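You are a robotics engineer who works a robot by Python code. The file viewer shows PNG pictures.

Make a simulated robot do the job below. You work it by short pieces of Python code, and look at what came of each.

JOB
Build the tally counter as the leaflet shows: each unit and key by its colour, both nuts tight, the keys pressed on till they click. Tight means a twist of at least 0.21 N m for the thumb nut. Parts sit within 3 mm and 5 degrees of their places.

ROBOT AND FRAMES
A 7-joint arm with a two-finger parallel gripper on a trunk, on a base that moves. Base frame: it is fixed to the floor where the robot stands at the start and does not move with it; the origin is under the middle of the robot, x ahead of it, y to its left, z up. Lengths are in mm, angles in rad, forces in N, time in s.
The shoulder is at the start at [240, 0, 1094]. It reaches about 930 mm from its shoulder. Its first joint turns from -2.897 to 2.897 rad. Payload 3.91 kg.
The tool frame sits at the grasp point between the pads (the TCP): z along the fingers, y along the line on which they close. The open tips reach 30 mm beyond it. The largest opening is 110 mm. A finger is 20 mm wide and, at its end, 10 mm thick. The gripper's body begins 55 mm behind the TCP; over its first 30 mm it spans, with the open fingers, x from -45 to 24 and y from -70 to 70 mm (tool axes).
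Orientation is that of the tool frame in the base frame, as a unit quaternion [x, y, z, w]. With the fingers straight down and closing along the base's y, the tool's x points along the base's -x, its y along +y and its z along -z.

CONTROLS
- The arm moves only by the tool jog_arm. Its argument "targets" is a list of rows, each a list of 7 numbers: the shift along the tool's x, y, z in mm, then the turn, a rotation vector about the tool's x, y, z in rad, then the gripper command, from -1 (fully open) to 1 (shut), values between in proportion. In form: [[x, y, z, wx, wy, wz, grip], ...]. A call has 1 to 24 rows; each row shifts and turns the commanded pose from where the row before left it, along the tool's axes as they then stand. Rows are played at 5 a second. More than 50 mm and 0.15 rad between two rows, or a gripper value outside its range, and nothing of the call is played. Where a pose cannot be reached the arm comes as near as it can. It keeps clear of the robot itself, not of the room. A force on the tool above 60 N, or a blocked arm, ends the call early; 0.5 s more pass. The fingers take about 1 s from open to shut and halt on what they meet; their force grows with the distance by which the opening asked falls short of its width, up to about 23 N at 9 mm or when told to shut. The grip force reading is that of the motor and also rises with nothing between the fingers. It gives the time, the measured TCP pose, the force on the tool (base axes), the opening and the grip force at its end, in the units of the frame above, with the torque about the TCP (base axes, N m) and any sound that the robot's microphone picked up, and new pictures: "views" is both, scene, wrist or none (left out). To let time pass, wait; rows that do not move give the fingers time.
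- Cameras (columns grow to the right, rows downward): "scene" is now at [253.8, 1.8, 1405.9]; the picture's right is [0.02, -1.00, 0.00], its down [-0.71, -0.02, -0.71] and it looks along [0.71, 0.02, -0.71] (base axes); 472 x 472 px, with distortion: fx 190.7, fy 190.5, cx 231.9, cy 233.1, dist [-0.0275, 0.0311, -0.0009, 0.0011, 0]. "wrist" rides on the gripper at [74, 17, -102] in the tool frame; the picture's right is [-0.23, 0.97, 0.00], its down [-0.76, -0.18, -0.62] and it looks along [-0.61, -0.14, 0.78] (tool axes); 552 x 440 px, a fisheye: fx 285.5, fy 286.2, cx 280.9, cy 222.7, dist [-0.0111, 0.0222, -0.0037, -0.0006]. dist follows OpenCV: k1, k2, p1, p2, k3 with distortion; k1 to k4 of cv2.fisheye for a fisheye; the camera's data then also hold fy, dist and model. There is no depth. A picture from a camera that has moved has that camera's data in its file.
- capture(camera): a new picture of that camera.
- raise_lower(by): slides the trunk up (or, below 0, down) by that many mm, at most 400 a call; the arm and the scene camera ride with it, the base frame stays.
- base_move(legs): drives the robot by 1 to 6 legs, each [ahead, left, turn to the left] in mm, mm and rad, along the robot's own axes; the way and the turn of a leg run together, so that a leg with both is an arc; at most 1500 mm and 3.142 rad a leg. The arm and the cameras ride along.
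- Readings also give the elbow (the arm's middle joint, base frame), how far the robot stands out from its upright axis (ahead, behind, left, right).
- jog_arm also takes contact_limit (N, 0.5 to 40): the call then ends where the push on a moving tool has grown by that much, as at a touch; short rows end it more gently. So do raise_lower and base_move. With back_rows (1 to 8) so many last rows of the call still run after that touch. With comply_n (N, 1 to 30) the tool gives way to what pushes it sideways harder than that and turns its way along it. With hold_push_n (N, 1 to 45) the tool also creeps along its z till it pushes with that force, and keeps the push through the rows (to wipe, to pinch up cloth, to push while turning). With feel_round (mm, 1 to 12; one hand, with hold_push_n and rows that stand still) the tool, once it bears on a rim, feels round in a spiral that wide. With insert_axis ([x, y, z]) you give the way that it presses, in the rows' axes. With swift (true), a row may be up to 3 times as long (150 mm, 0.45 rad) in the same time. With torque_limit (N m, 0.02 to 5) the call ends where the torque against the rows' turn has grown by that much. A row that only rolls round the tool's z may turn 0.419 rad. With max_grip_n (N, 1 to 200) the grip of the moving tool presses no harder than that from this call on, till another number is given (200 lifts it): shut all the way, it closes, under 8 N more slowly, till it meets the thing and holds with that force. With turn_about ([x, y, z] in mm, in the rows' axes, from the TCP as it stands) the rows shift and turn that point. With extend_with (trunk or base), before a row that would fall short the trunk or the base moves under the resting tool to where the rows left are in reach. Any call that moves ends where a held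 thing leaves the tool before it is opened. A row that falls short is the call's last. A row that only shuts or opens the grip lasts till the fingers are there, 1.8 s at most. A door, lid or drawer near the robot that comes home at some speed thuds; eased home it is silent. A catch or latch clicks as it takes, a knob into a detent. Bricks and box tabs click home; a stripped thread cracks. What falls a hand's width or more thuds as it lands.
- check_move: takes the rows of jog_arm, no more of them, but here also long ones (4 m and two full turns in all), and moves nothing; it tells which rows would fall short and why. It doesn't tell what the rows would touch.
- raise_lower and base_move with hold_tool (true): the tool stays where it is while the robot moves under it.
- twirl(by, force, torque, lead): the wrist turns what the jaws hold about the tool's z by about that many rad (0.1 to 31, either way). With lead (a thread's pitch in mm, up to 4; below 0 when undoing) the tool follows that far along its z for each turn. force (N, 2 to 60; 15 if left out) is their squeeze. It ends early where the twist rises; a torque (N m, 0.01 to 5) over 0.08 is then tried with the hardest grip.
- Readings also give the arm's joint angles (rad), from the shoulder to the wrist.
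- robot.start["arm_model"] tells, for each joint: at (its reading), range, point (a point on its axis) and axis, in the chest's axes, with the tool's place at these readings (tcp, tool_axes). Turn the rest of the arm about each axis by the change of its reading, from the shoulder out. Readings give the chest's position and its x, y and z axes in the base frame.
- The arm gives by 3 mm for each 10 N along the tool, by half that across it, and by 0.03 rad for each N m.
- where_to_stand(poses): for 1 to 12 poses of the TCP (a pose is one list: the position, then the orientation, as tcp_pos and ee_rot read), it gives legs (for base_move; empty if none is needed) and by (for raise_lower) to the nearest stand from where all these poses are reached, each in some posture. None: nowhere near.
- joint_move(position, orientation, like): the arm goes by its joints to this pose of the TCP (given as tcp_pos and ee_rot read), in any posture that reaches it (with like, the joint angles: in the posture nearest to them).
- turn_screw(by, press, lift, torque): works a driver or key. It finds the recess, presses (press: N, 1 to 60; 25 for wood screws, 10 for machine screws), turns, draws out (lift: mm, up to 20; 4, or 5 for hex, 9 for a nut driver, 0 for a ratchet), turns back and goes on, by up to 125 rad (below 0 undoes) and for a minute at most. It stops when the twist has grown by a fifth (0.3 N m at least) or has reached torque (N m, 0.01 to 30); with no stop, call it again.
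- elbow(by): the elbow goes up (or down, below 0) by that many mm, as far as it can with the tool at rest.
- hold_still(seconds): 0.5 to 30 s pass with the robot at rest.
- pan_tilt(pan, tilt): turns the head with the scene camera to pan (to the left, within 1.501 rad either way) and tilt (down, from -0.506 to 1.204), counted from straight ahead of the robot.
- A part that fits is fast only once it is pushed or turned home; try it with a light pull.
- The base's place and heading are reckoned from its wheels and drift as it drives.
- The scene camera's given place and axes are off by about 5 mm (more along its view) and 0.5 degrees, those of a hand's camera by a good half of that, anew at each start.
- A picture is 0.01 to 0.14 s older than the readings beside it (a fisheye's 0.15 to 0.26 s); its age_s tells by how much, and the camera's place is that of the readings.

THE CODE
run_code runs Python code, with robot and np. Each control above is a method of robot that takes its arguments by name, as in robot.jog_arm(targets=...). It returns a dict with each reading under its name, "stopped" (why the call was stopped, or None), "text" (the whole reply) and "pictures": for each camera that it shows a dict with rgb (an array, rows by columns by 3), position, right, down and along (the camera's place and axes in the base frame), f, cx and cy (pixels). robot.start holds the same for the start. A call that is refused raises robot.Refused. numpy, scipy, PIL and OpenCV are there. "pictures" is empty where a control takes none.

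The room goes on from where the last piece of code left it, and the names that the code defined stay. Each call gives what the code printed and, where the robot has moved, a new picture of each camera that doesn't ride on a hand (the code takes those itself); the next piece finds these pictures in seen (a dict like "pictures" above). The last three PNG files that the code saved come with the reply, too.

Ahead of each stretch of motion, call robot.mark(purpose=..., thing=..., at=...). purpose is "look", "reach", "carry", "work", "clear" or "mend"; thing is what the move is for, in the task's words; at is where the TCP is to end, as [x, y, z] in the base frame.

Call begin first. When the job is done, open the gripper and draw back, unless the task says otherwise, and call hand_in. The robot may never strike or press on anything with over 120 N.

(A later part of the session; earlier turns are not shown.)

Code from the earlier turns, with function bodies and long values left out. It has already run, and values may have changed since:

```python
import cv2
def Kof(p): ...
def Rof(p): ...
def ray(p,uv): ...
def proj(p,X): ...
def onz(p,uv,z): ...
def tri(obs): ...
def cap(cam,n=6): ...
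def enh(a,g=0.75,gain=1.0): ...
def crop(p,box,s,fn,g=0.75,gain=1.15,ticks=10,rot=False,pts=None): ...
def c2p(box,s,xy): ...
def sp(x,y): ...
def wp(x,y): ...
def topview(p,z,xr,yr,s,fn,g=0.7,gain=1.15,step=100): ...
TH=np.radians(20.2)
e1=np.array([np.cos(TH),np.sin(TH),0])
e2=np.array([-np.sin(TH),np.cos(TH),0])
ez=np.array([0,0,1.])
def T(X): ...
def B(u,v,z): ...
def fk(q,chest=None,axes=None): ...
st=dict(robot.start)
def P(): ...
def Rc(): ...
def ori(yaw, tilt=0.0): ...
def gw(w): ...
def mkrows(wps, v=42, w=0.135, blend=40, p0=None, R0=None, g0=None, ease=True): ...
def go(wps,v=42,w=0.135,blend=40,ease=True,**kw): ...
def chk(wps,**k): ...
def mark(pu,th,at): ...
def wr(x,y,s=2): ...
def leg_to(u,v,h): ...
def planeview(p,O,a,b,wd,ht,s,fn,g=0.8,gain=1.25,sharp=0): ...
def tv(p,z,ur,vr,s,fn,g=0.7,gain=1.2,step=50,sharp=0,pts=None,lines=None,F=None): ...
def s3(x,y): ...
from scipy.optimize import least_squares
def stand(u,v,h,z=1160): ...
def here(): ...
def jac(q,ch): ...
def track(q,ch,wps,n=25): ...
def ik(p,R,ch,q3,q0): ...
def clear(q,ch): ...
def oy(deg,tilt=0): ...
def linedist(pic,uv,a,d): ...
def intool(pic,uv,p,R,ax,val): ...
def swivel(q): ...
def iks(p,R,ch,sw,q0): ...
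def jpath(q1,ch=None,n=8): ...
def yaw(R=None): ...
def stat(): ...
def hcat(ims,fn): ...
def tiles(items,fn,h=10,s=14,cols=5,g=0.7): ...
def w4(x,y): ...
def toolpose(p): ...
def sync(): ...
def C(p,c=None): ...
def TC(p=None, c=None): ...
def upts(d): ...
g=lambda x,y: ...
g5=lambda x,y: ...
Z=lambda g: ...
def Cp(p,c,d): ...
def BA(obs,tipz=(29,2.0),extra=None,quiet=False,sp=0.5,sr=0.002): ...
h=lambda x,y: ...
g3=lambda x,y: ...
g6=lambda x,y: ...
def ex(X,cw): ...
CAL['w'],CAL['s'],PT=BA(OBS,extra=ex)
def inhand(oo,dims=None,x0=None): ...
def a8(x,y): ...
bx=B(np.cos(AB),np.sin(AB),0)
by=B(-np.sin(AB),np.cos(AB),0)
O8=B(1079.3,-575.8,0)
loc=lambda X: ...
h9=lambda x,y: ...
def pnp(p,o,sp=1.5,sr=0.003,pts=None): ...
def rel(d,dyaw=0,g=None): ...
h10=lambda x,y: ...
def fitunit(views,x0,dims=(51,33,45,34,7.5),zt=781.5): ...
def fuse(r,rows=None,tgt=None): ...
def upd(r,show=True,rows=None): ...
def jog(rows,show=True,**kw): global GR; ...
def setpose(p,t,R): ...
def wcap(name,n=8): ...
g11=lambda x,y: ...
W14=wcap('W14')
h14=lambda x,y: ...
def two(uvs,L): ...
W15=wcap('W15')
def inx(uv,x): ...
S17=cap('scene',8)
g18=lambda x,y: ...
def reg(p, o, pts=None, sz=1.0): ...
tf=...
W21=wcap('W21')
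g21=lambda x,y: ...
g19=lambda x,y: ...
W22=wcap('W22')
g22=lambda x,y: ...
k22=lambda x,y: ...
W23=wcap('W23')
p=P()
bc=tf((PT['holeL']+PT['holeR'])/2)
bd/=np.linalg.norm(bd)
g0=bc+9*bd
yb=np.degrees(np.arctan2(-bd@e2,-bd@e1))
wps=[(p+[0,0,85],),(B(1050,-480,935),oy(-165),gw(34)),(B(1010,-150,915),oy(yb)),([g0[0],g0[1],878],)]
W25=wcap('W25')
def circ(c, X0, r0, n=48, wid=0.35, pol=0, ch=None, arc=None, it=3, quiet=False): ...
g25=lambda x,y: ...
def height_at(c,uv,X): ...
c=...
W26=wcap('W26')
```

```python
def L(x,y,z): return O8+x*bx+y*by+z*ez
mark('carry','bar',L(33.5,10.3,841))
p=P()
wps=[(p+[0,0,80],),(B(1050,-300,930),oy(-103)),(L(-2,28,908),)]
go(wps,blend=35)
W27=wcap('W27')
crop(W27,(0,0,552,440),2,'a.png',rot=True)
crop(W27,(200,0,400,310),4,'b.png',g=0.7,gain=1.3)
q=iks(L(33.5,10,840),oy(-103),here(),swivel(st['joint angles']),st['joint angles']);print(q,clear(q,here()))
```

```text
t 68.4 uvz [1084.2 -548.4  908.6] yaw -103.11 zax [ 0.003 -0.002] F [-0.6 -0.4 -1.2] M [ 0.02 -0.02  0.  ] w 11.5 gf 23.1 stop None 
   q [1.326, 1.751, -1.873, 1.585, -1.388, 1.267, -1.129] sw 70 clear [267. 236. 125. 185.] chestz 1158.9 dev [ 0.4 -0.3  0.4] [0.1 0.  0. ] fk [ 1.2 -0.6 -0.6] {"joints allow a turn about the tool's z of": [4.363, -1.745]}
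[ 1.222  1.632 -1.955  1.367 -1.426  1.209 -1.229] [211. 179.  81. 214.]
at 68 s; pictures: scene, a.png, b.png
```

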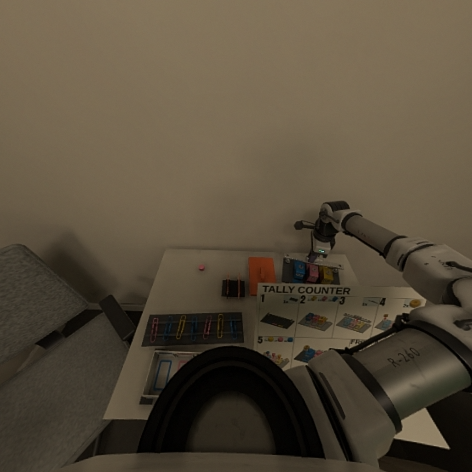

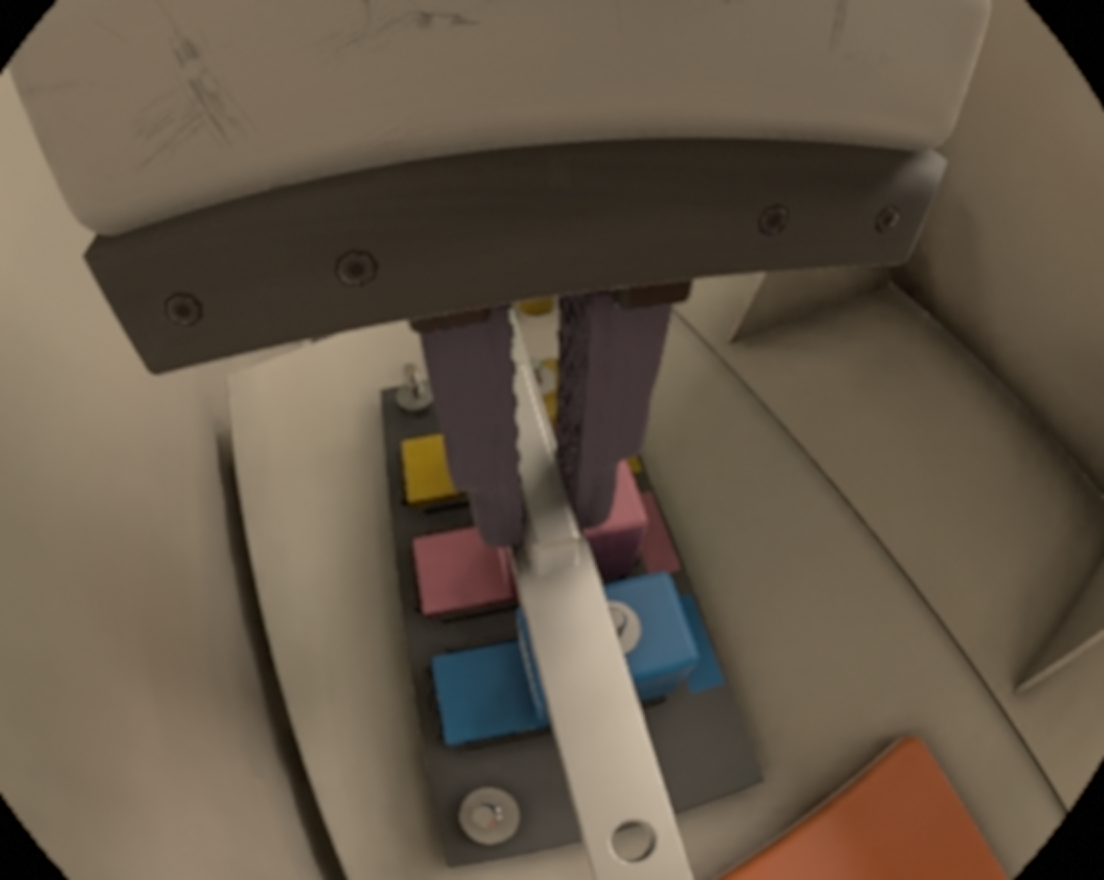

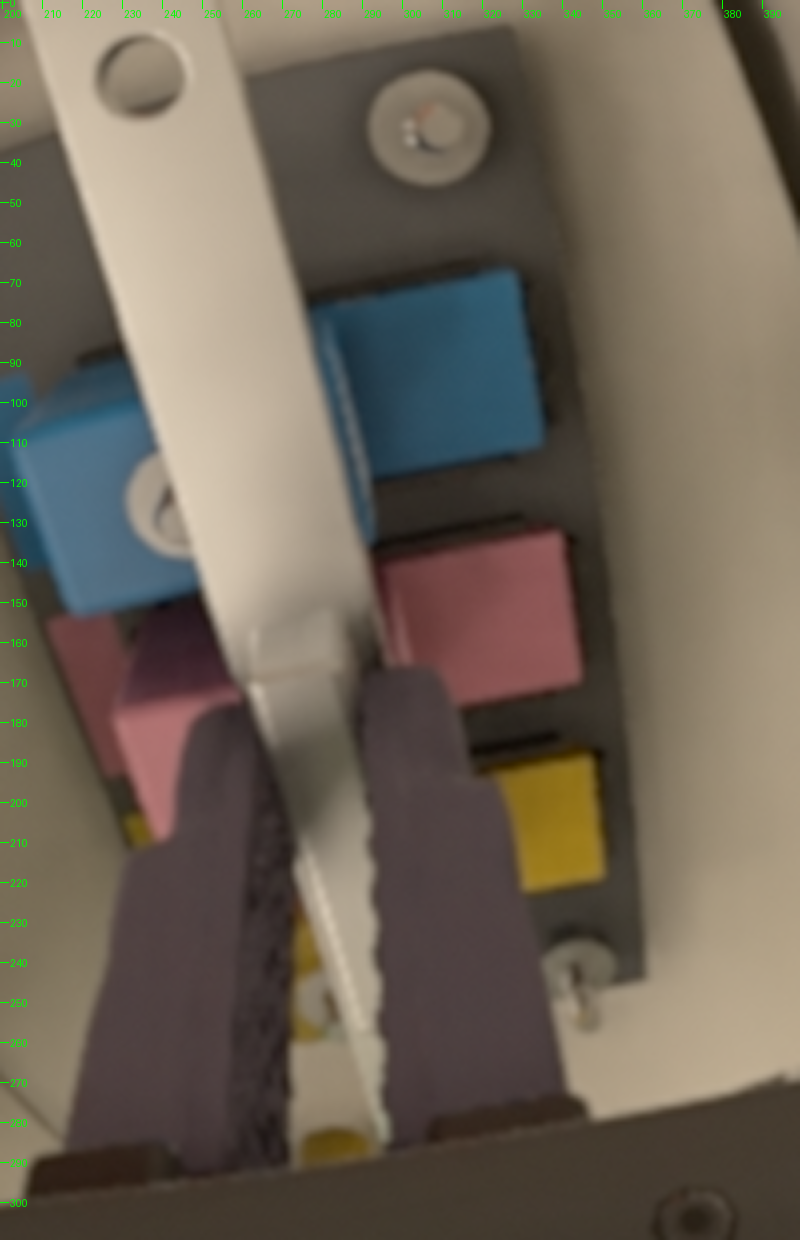

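```python
from scipy.ndimage import map_coordinates,gaussian_filter1d
def edge(c,X,d,wid=3,pol=0,ch=None,avg=None):
    img=np.asarray(c['rgb'],np.float32); img=img.mean(2) if ch is None else (img@np.array(ch,np.float32))
    t=np.linspace(-wid,wid,121); v=0
    for o in ([np.zeros(3)] if avg is None else [np.array(avg)*k for k in(-1,-.5,0,.5,1)]):
        uv=proj(c,np.array(X,float)+o+t[:,None]*np.array(d,float)); v=v+map_coordinates(img,[uv[:,1],uv[:,0]],order=3,mode='nearest')
    g=gaussian_filter1d(v,3,order=1); g=np.abs(g) if pol==0 else g*pol
    return t[g.argmax()]
c=C(W27); tc=TC(W27)
a=circ(c,onz(c,g25(429,127),801),10,pol=-1,wid=0.2); b=circ(c,onz(c,g25(579,966),801),10,pol=-1,wid=0.25,arc=[(0,170)])
print(loc(a[0]),a[1:3],loc(b[0]),b[1:3],'tops',loc(onz(c,g25(443,127),820)),loc(onz(c,g25(587,1022),820)))
print('plate',loc(onz(c,g25(514,25),793)),loc(onz(c,g25(648,979),793)),'tcp',loc(P()))
print('back edge',[round(52.5+edge(c,L(52.5,y,793),bx,pol=1,avg=2*by),2) for y in (100,78,26,-26,-78,-100)])
zb=31.7
for W in (W26,W27):
    t_=TC(W); hh=circ(t_,onz(t_,g25(140,75),zb),4.8,wid=0.15,pol=1); print('hole',hh[0],hh[1:3])
    print(' -edge',[round(-10+edge(t_,[x,-10,zb],[0,1,0],pol=1,avg=[2,0,0]),2) for x in (90,70,50,30,-30,-50,-70)])
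    print(' +edge',[round(10+edge(t_,[x,10,zb],[0,1,0],pol=-1,avg=[2,0,0]),2) for x in (90,70,50,30,20)])
crop(W27,(200,0,400,310),4,'b.png',g=0.7,gain=1.3,pts=np.r_[a[3],b[3],hh[3]])
```

```text
[33.5 98.1] (np.float64(10.140912935308762), np.float64(0.04797186648287255)) [ 33.  -95.3] (np.float64(9.510260244377646), np.float64(0.06254709167514605)) tops [34.1 98.4] [ 32.4 -94.6]
plate [ 52.9 114.2] [  52.3 -111.4] tcp [-1.3 27.8]
back edge [np.float64(55.15), np.float64(54.85), np.float64(55.0), np.float64(52.45), np.float64(52.25), np.float64(52.15)]
hole [85.392 -0.561 31.7  ] (np.float64(4.607721075799412), np.float64(0.06902643705598743))
 -edge [np.float64(-10.3), np.float64(-10.25), np.float64(-10.15), np.float64(-10.15), np.float64(-10.05), np.float64(-9.95), np.float64(-9.7)]
 +edge [np.float64(9.7), np.float64(9.7), np.float64(9.9), np.float64(10.0), np.float64(10.25)]
hole [85.324 -0.49  31.7  ] (np.float64(4.814174593765557), np.float64(0.07147773135144542))
 -edge [np.float64(-10.3), np.float64(-10.35), np.float64(-10.25), np.float64(-10.05), np.float64(-10.1), np.float64(-10.0), np.float64(-9.95)]
 +edge [np.float64(9.15), np.float64(9.55), np.float64(9.65), np.float64(9.65), np.float64(10.15)]
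at 68 s; pictures: b.png
```

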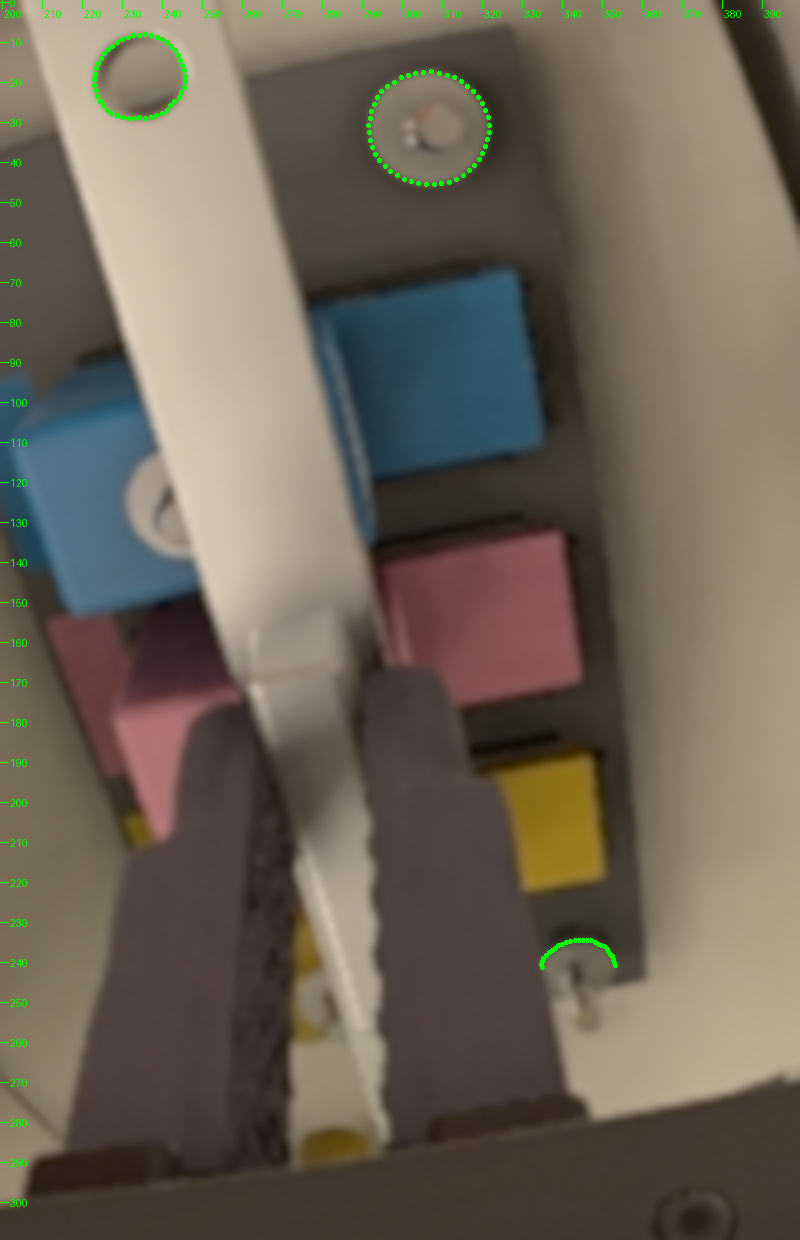

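```python
SL=L(33.6,98.1,801); SR=L(33.0,-95.6,801)
Rb=oy(-103.18); pt=SL-Rb.apply([85.35,-0.45,0]); pt[2]=865
go([([pt[0],pt[1],900],Rb),(pt,)],v=22,blend=12)
W28=wcap('W28')
crop(W28,(0,0,552,440),2,'a.png',rot=True)
crop(W28,(195,0,315,100),10,'b.png',g=0.8,gain=1.3,pts=proj(C(W28),[SL+[0,0,19]]))
```

```text
t 69.8 uvz [1114.6 -571.1  864.5] yaw -103.19 zax [0.    0.001] F [-0.4 -0.4 -2.1] M [0.03 0.03 0.01] w 11.5 gf 23.2 stop None 
   q [1.234, 1.656, -1.918, 1.386, -1.412, 1.246, -1.222] sw 71 clear [220. 189.  96. 215.] chestz 1158.9 dev [-0.5  0.2 -0.6] [ 0.  -1.  -0.4] fk [ 0.8 -0.1 -1.2] {"joints allow a turn about the tool's z of": [4.363, -1.745]}
at 70 s; pictures: scene, a.png, b.png
```

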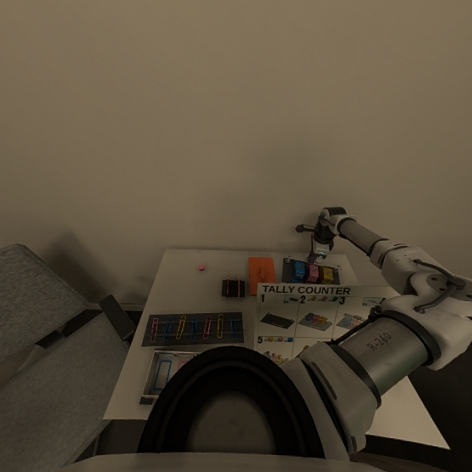

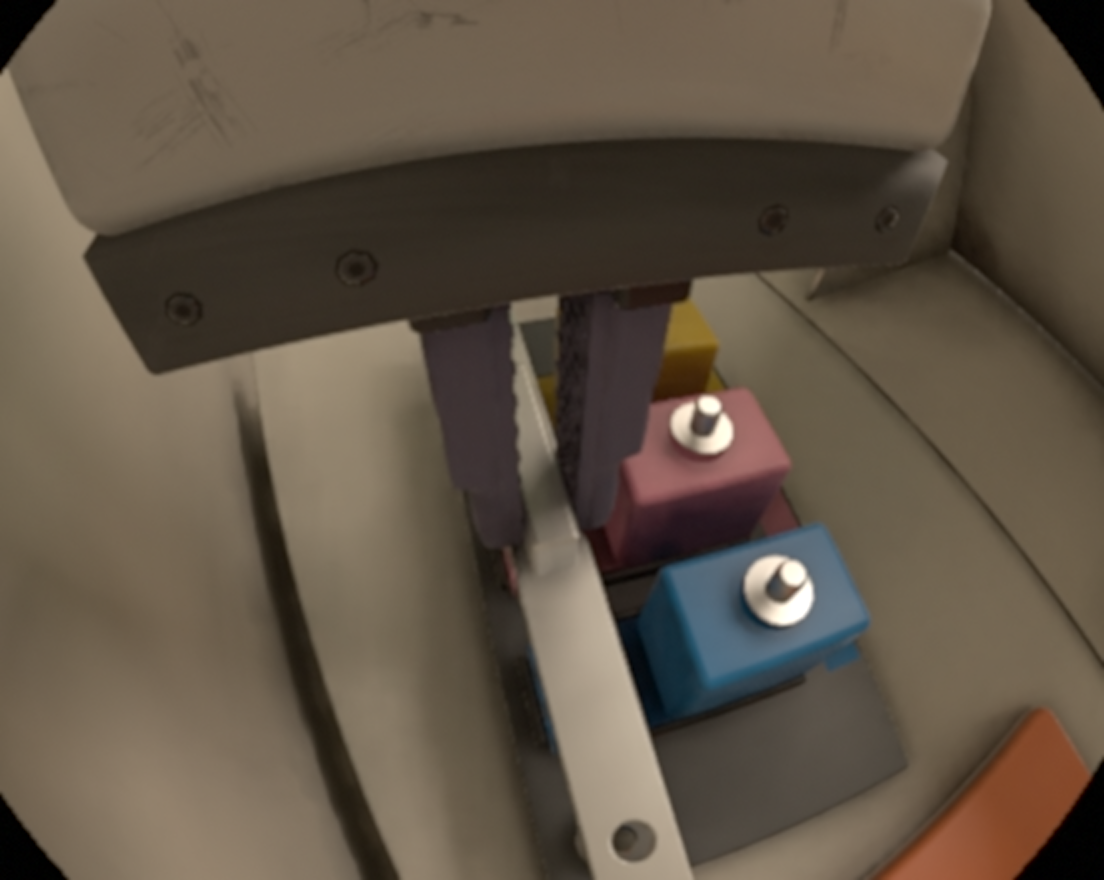

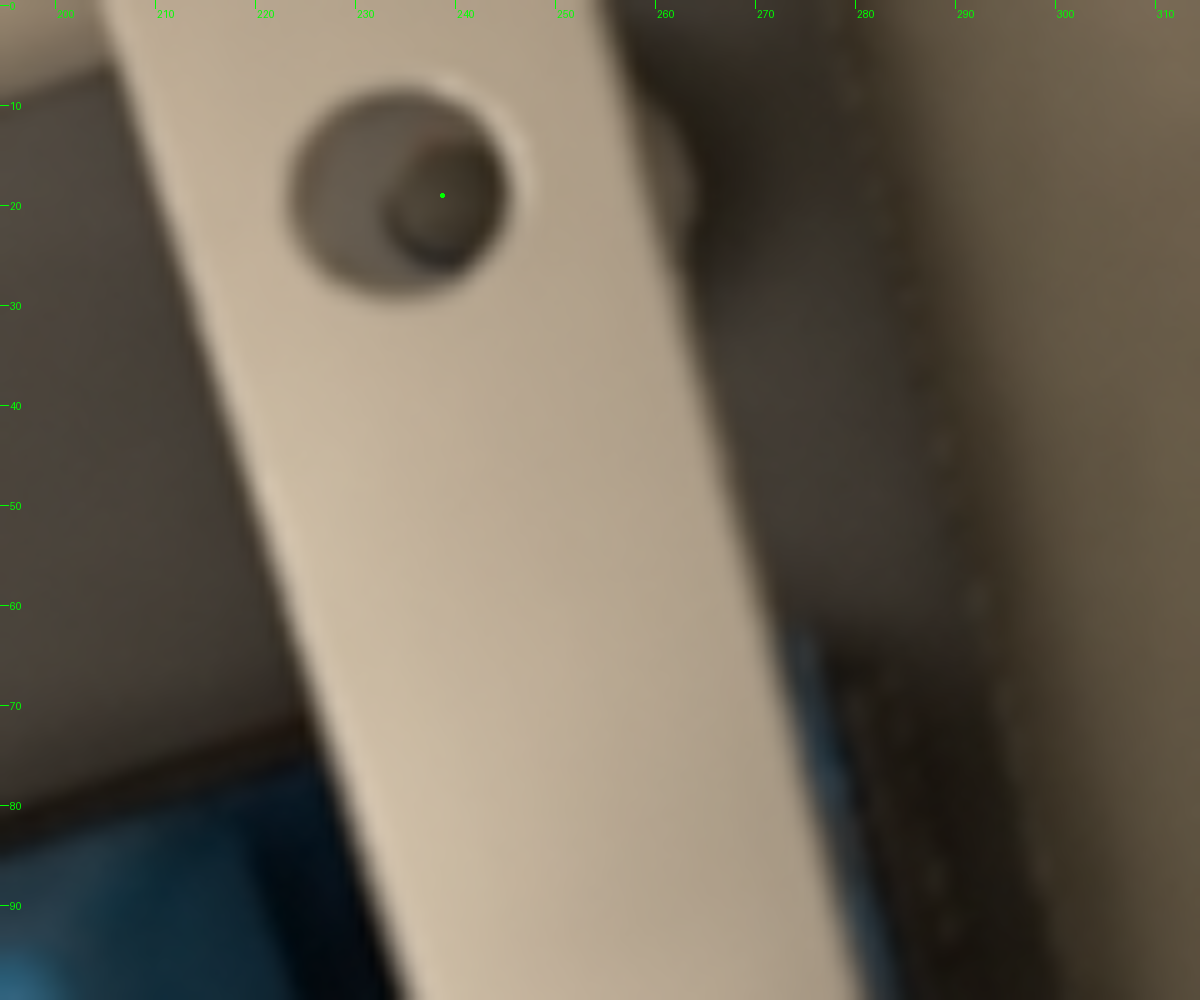

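```python
r=jog([rel(0.5*bx+[0,0,-2])]+[rel([0,0,-2])]*3+[rel([0,0,-3.5])]*3+[rel([0,0,-2])]*4,contact_limit=4)
W29=wcap('W29'); S29=cap('scene',8)
crop(W29,(0,0,552,440),2,'a.png',rot=True)
crop(W29,(195,0,315,100),10,'b.png',g=0.8,gain=1.3,pts=proj(C(W29),[SL+[0,0,19]]))
crop(S29,(270,235,360,295),12,'c.png',pts=None)
```

```text
t 72.9 uvz [1115.1 -571.7  839.1] yaw -103.22 zax [-0.    -0.001] F [ 0.5 -0.1  0. ] M [-0.15  0.02  0.  ] w 11.5 gf 23.0 stop stopped in row 11: the force on the tool changed by as much as was asked; the commanded pose now lies on the row's line, as far along as the tool got 
   q [1.22, 1.621, -1.944, 1.367, -1.438, 1.216, -1.22] sw 71 clear [208. 176.  79. 216.] chestz 1158.9 dev [-0.7 -0.3  0.1] [ 0.7  0.3 -0.1] fk [ 0.8  1.8 -0.3] {"joints allow a turn about the tool's z of": [4.363, -1.745]}
at 73 s; pictures: scene, a.png, b.png, c.png
```

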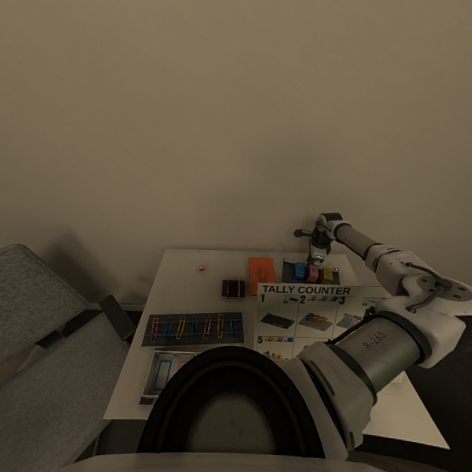

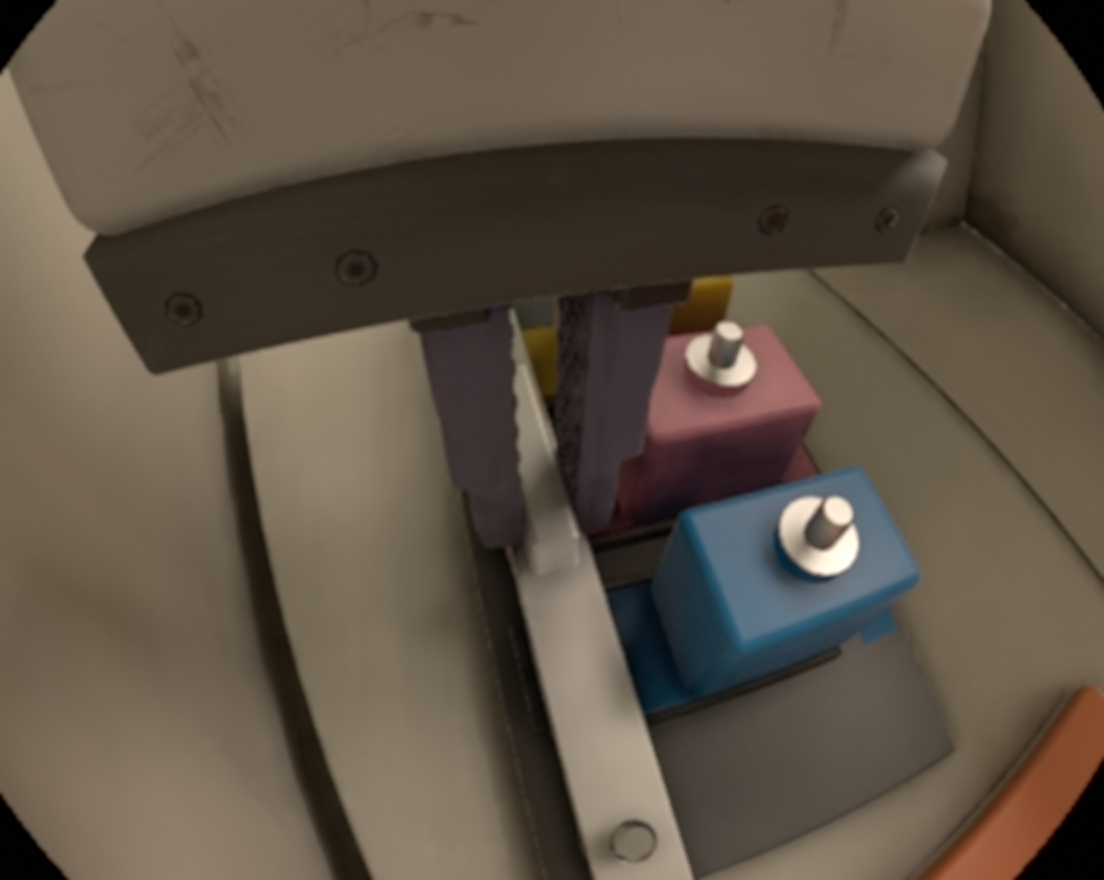

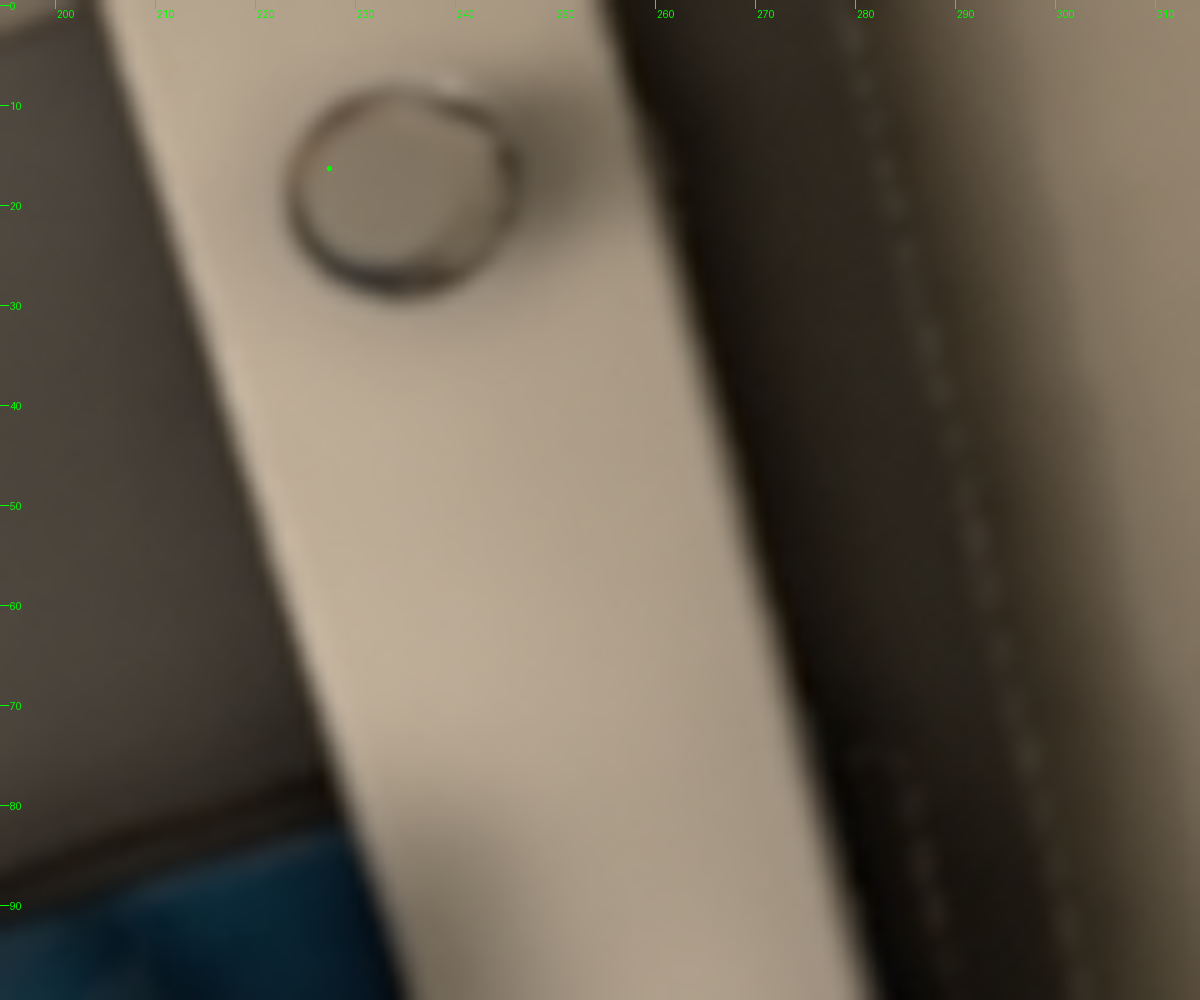

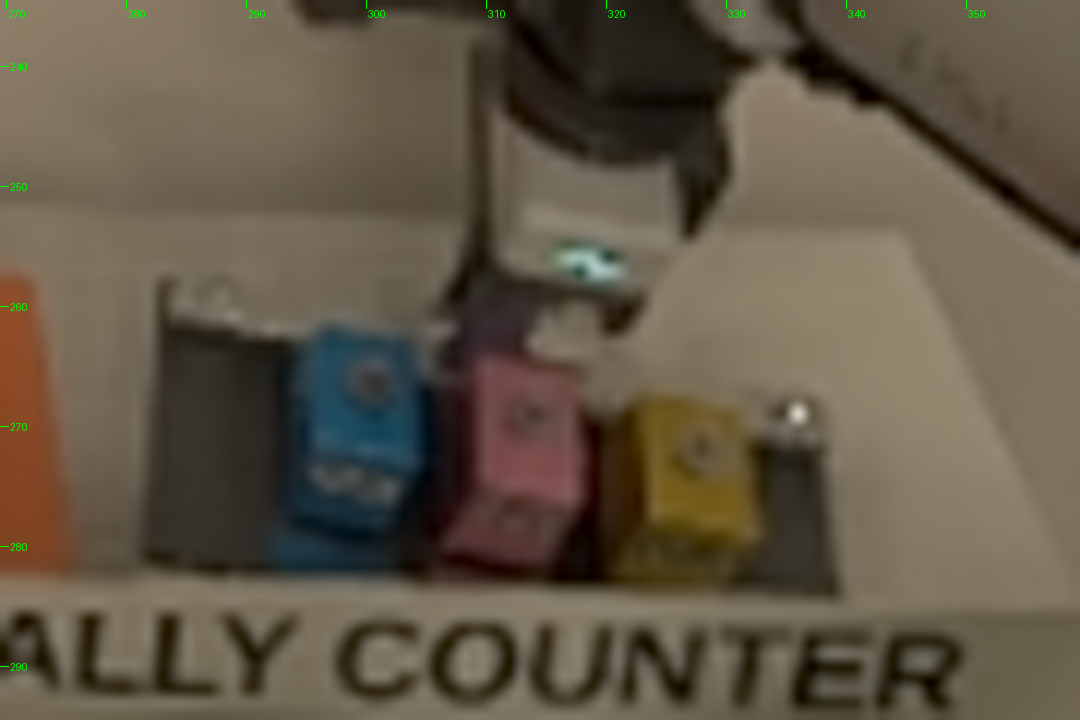

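```python
cs=C(S17); crop(S17,(205,290,275,345),14,'c.png')
N1=onz(cs,(230.3,310.6),795); N2=onz(cs,(251,327.2),795); print(T(N1),T(N2))
p=P(); mark('clear','bar',p+[0,0,70])
jog([Z(gw(19))])
W30=wcap('W30')
mark('reach','first thumb nut',[N1[0],N1[1],813])
wps=[(p+[0,0,75],),(B(1060,-430,975),oy(-95),gw(44)),(B(960,-215,1010),oy(-60))]
chk(wps)
go(wps,blend=35)
W31=wcap('W31'); S31=cap('scene',8)
crop(W31,(0,0,552,440),2,'a.png',rot=True)
x,y,hd=st['robot x, y, heading']; c0=T([x,y,0]); print(c0)
for d in (0,50,100,150,200): print(d,clear(st['joint angles'],stand(c0[0]-d,c0[1],hd-TH,1159)))
```

```text
[ 729.834 -249.242  795.   ] [ 675.805 -321.018  795.   ]
t 73.7 uvz [1115.1 -571.7  839. ] yaw -103.22 zax [-0.    -0.001] F [ 0.1 -0.3  0.2] M [-0.02 -0.03 -0.01] w 19.3 gf 0.0 stop None 
   q [1.22, 1.621, -1.944, 1.367, -1.438, 1.216, -1.22] sw 71 clear [208. 176.  79. 216.] chestz 1158.9 dev [-0.7 -0.4  0.1] [ 0.7  0.3 -0.1] fk [ 0.9  1.7 -0.3] {'mean force': [0.01, 0.29, 0.04], "joints allow a turn about the tool's z of": [4.363, -1.745]}
13 rows: every row is in reach
t 76.6 uvz [ 959.2 -214.7 1012.1] yaw -60.05 zax [0.001 0.002] F [ 0.  0. -1.] M [ 0.02 -0.02  0.01] w 44.2 gf 0.0 stop None 
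   q [1.1, 1.909, -1.531, 2.328, -1.295, 1.367, -0.878] sw 73 clear [266. 258. 196. 112.] chestz 1158.7 dev [ 0.3 -0.6  1.2] [-1.   0.8  0.6] fk [ 0.9 -0.6 -0.4] {"joints allow a turn about the tool's z of": [3.84, -2.094]}
[ 376.352 -255.999    0.   ]
0 [266. 258. 197. 112.]
50 [296. 280. 193.  95.]
100 [328. 309. 201.  98.]
150 [365. 342. 219. 116.]
200 [404. 380. 245. 145.]
at 77 s; pictures: scene, c.png, a.png
```

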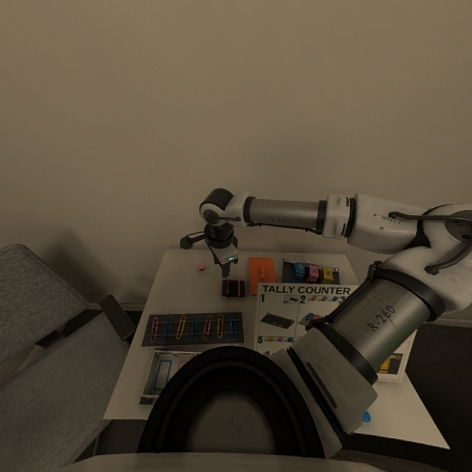

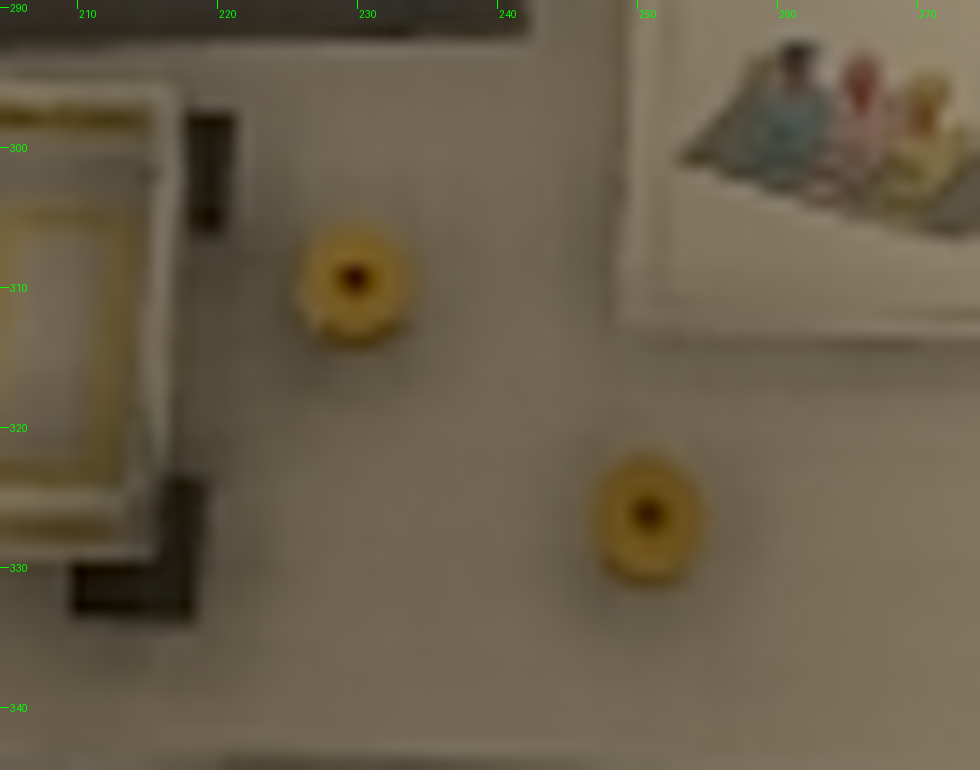

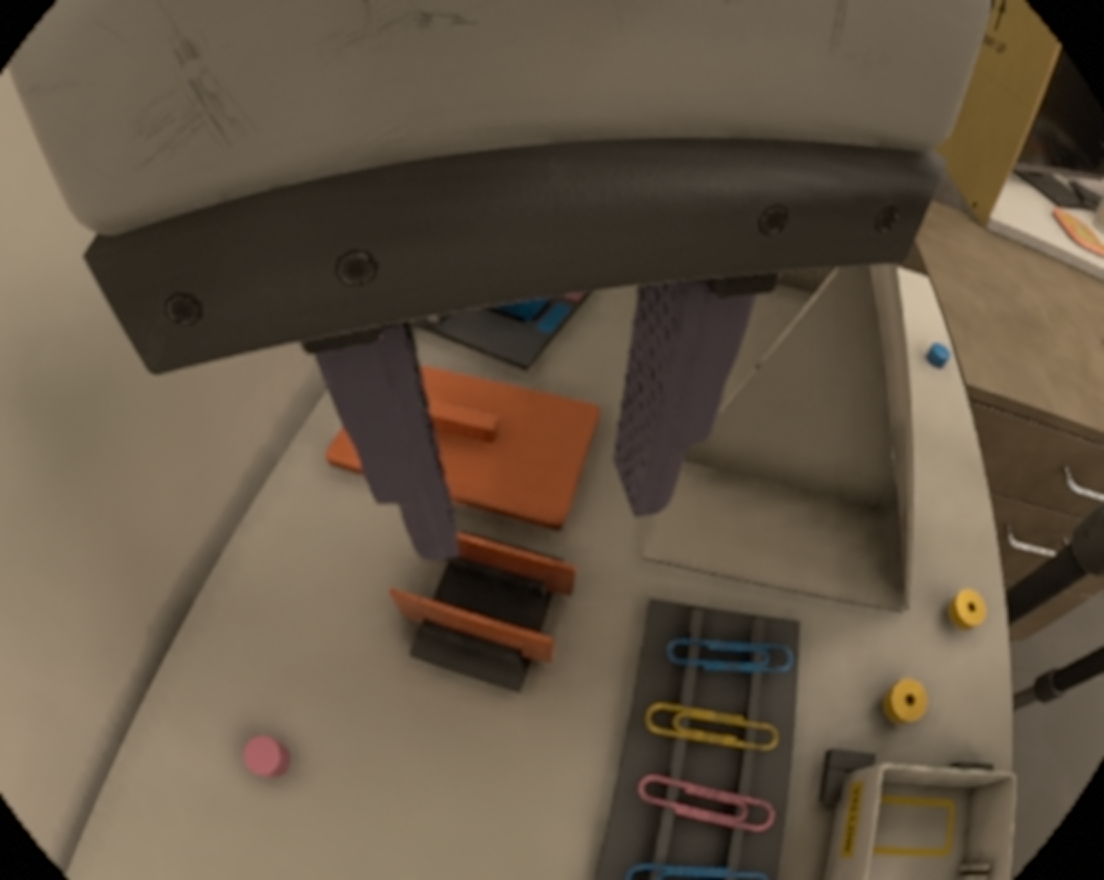

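```python
N1=onz(C(W31),wr(910,699),796); print(T(N1),T(onz(C(W31),wr(971,606),796)))
n=T(N1)
chk([(B(n[0]+220,n[1],870),oy(-70)),(B(n[0]+220,n[1],813),)])
r=upd(robot.base_move(legs=[[-220,0,0]]))
W32=wcap('W32')
def findcol(c,X,R,fn,z=None):
    # centroid of pixels that pass fn, in a top view around X
    t=np.arange(-R,R,0.25); A,Bq=np.meshgrid(t,t); Pp=np.array(X,float)+np.stack([A,Bq,0*A],-1); uv=proj(c,Pp).astype(np.float32)
    im=cv2.remap(np.asarray(c['rgb'],np.float32),uv[...,0],uv[...,1],cv2.INTER_LINEAR); m=fn(im)&(A**2+Bq**2<R*R)
    return Pp[m].mean(0),2*np.sqrt(m.sum()/16/np.pi)
brass=lambda im:(im[...,2]<0.5*im[...,0])
X,dm=findcol(C(W32),N1,35,brass); print(T(X),dm)
assert np.linalg.norm(X-N1)<15
go([([X[0],X[1],862],oy(-70))])
W33=wcap('W33')
crop(W33,(0,0,552,440),2,'a.png',rot=True)
crop(W33,(230,95,330,195),10,'b.png',g=0.8,gain=1.2)
```

```text
[ 732.709 -246.724  796.   ] [ 678.19 -319.61  796.  ]
7 rows: every row is in reach
t 78.8 uvz [ 736.8 -215.2 1012.9] yaw -60.0 zax [-0.001  0.003] F [-1.1 -0.7 -0.1] M [-0.02  0.01 -0.01] w 44.2 gf 0.0 stop None 
   q [1.101, 1.908, -1.531, 2.328, -1.293, 1.367, -0.88] sw 73 clear [423. 398. 258. 160.] chestz 1159.6 dev [-0.1 -0.1 -0.2] [0.  0.1 0.2] fk [ 0.2 -0.8 -0.6] {}
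[ 733.365 -244.25   796.   ] 29.808757895659653
t 80.6 uvz [ 733.2 -244.8  861.7] yaw -70.06 zax [0.002 0.003] F [ 0.6 -0.  -0.5] M [ 0.02 -0.02  0.02] w 44.2 gf 0.1 stop None 
   q [1.077, 1.737, -1.946, 2.321, -1.707, 1.18, -0.668] sw 72 clear [380. 347. 171.  88.] chestz 1159.6 dev [-0.3 -0.2  0.3] [ 0.2 -0.3 -0.7] fk [ 0.1 -0.6 -0.4] {"joints allow a turn about the tool's z of": [3.84, -2.269]}
at 81 s; pictures: scene, a.png, b.png
```

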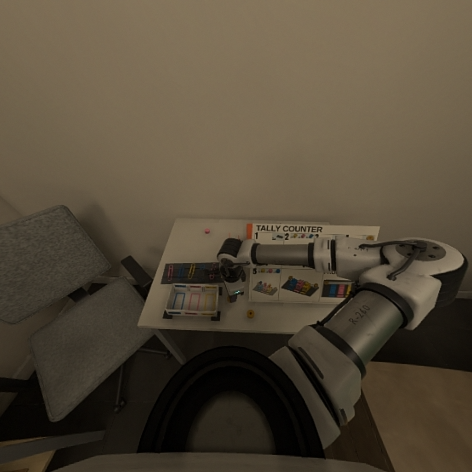

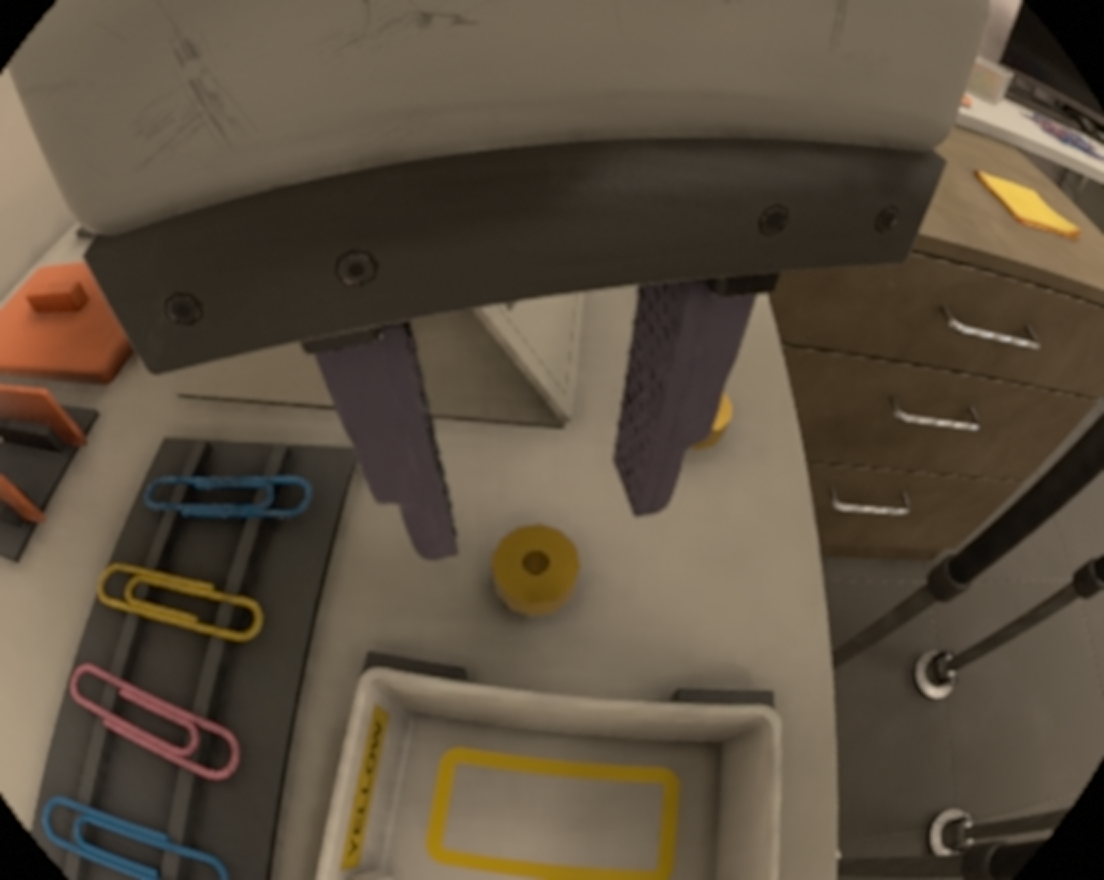

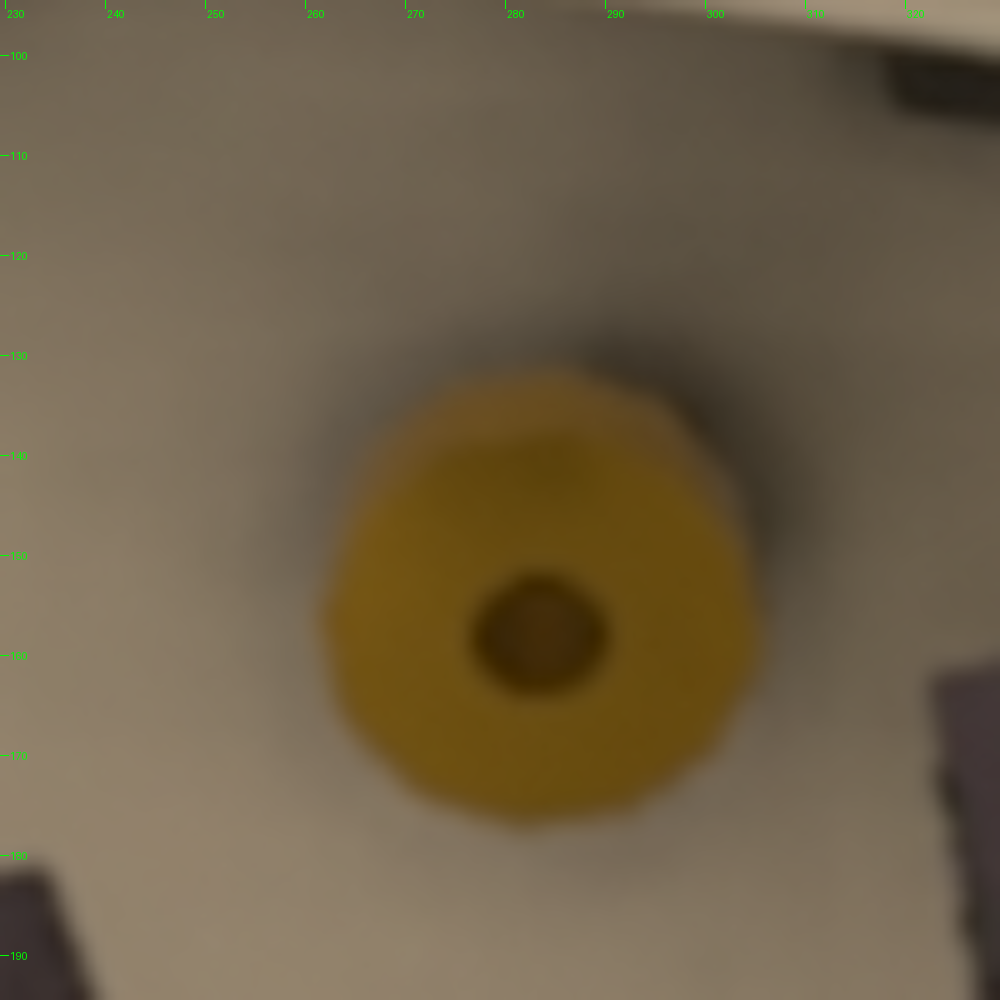

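```python
def nutfit(c,uv,z,zt=781.5):
    hh=circ(c,onz(c,uv,z),4,pol=1,wid=0.3,ch=(1,1,0)); X=hh[0]
    aw=X-c['position']; aw[2]=0; aw/=np.linalg.norm(aw); a0=np.arctan2(aw[1],aw[0])
    an=a0+np.radians(np.arange(-90,91,2.)); rr=np.array([13.5+edge(c,X+13.5*np.array([np.cos(a),np.sin(a),0]),[np.cos(a),np.sin(a),0],pol=1,ch=(0,0,1)) for a in an])
    A=np.c_[np.ones_like(an),np.cos(an),np.sin(an),np.cos(12*an),np.sin(12*an)]; k=np.linalg.lstsq(A,rr,rcond=None)[0]
    vert=np.degrees(np.arctan2(k[4],k[3])/12-TH)%30
    Xb=X.copy(); Xb[2]=zt; nb=13.5+edge(c,Xb-13.5*aw,-aw,pol=-1,ch=(1,0,-1.3))
    print('z',z,'hole',T(X),round(hh[1],2),'R',round(k[0],2),'off',k[1:3],'amp',round(np.hypot(k[3],k[4]),2),'vertex dir',round(vert,1),'near foot',round(nb,2)); return X,vert
for z in (792,795,798): nutfit(C(W33),(283.5,158),z)
hh=circ(C(W32),nutfit(C(W33),(283.5,158),795)[0],4,pol=1,wid=0.5,ch=(1,1,0))
print(T(tri([(C(W32),proj(C(W32),hh[0])),(C(W33),(283.5,158))])[0]))
```

```text
z 792 hole [ 734.998 -248.133  792.   ] 4.35 R 14.13 off [-0.009  0.1  ] amp 0.16 vertex dir 1.0 near foot 14.55
z 795 hole [ 734.798 -246.724  795.   ] 4.28 R 13.88 off [-0.01   0.099] amp 0.16 vertex dir 1.0 near foot 13.1
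z 798 hole [ 734.6   -245.316  798.   ] 4.2 R 13.63 off [-0.01   0.099] amp 0.16 vertex dir 1.0 near foot 11.7
z 795 hole [ 734.798 -246.724  795.   ] 4.28 R 13.88 off [-0.01   0.099] amp 0.16 vertex dir 1.0 near foot 13.1
[ 733.892 -245.158  798.029]
at 81 s; pictures: none, as the robot has not moved
```

```python
r=go([(B(734.9,-247.2,813),oy(-74))],v=20)
print(r['stopped'])
assert not r['stopped'] and abs(r['wrist_force'][2])<3
jog([Z(1.0)])
W34=wcap('W34')
crop(W34,(220,115,340,235),9,'b.png',g=0.7,gain=1.3,pts=proj(TC(),[[0,0,19.5]]))
```

```text
t 82.0 uvz [ 734.8 -247.4  813.3] yaw -74.01 zax [ 0.    -0.001] F [ 0.5 -0.2  0.6] M [ 0.02 -0.02  0.02] w 44.2 gf 0.1 stop None 
   q [1.042, 1.66, -2.056, 2.265, -1.826, 1.147, -0.585] sw 72 clear [355. 323. 148.  72.] chestz 1159.6 dev [ 0.1 -0.1  0.8] [-0.4 -0.3 -0. ] fk [ 0.3 -0.1 -0.1] {"joints allow a turn about the tool's z of": [4.014, -2.443]}
None
t 83.0 uvz [ 734.7 -247.5  813.5] yaw -74.01 zax [ 0.    -0.002] F [-0.3 -0.2 -0.4] M [ 0.   -0.02 -0.01] w 26.5 gf 22.9 stop None 
   q [1.042, 1.66, -2.056, 2.265, -1.826, 1.147, -0.585] sw 72 clear [355. 323. 148.  72.] chestz 1159.6 dev [ 0.1 -0.1  0.8] [-0.3 -0.2 -0.1] fk [ 0.3 -0.  -0.3] {'mean force': [-0.23, -0.05, 0.21], "joints allow a turn about the tool's z of": [4.014, -2.443]}
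at 83 s; pictures: scene, b.png
```

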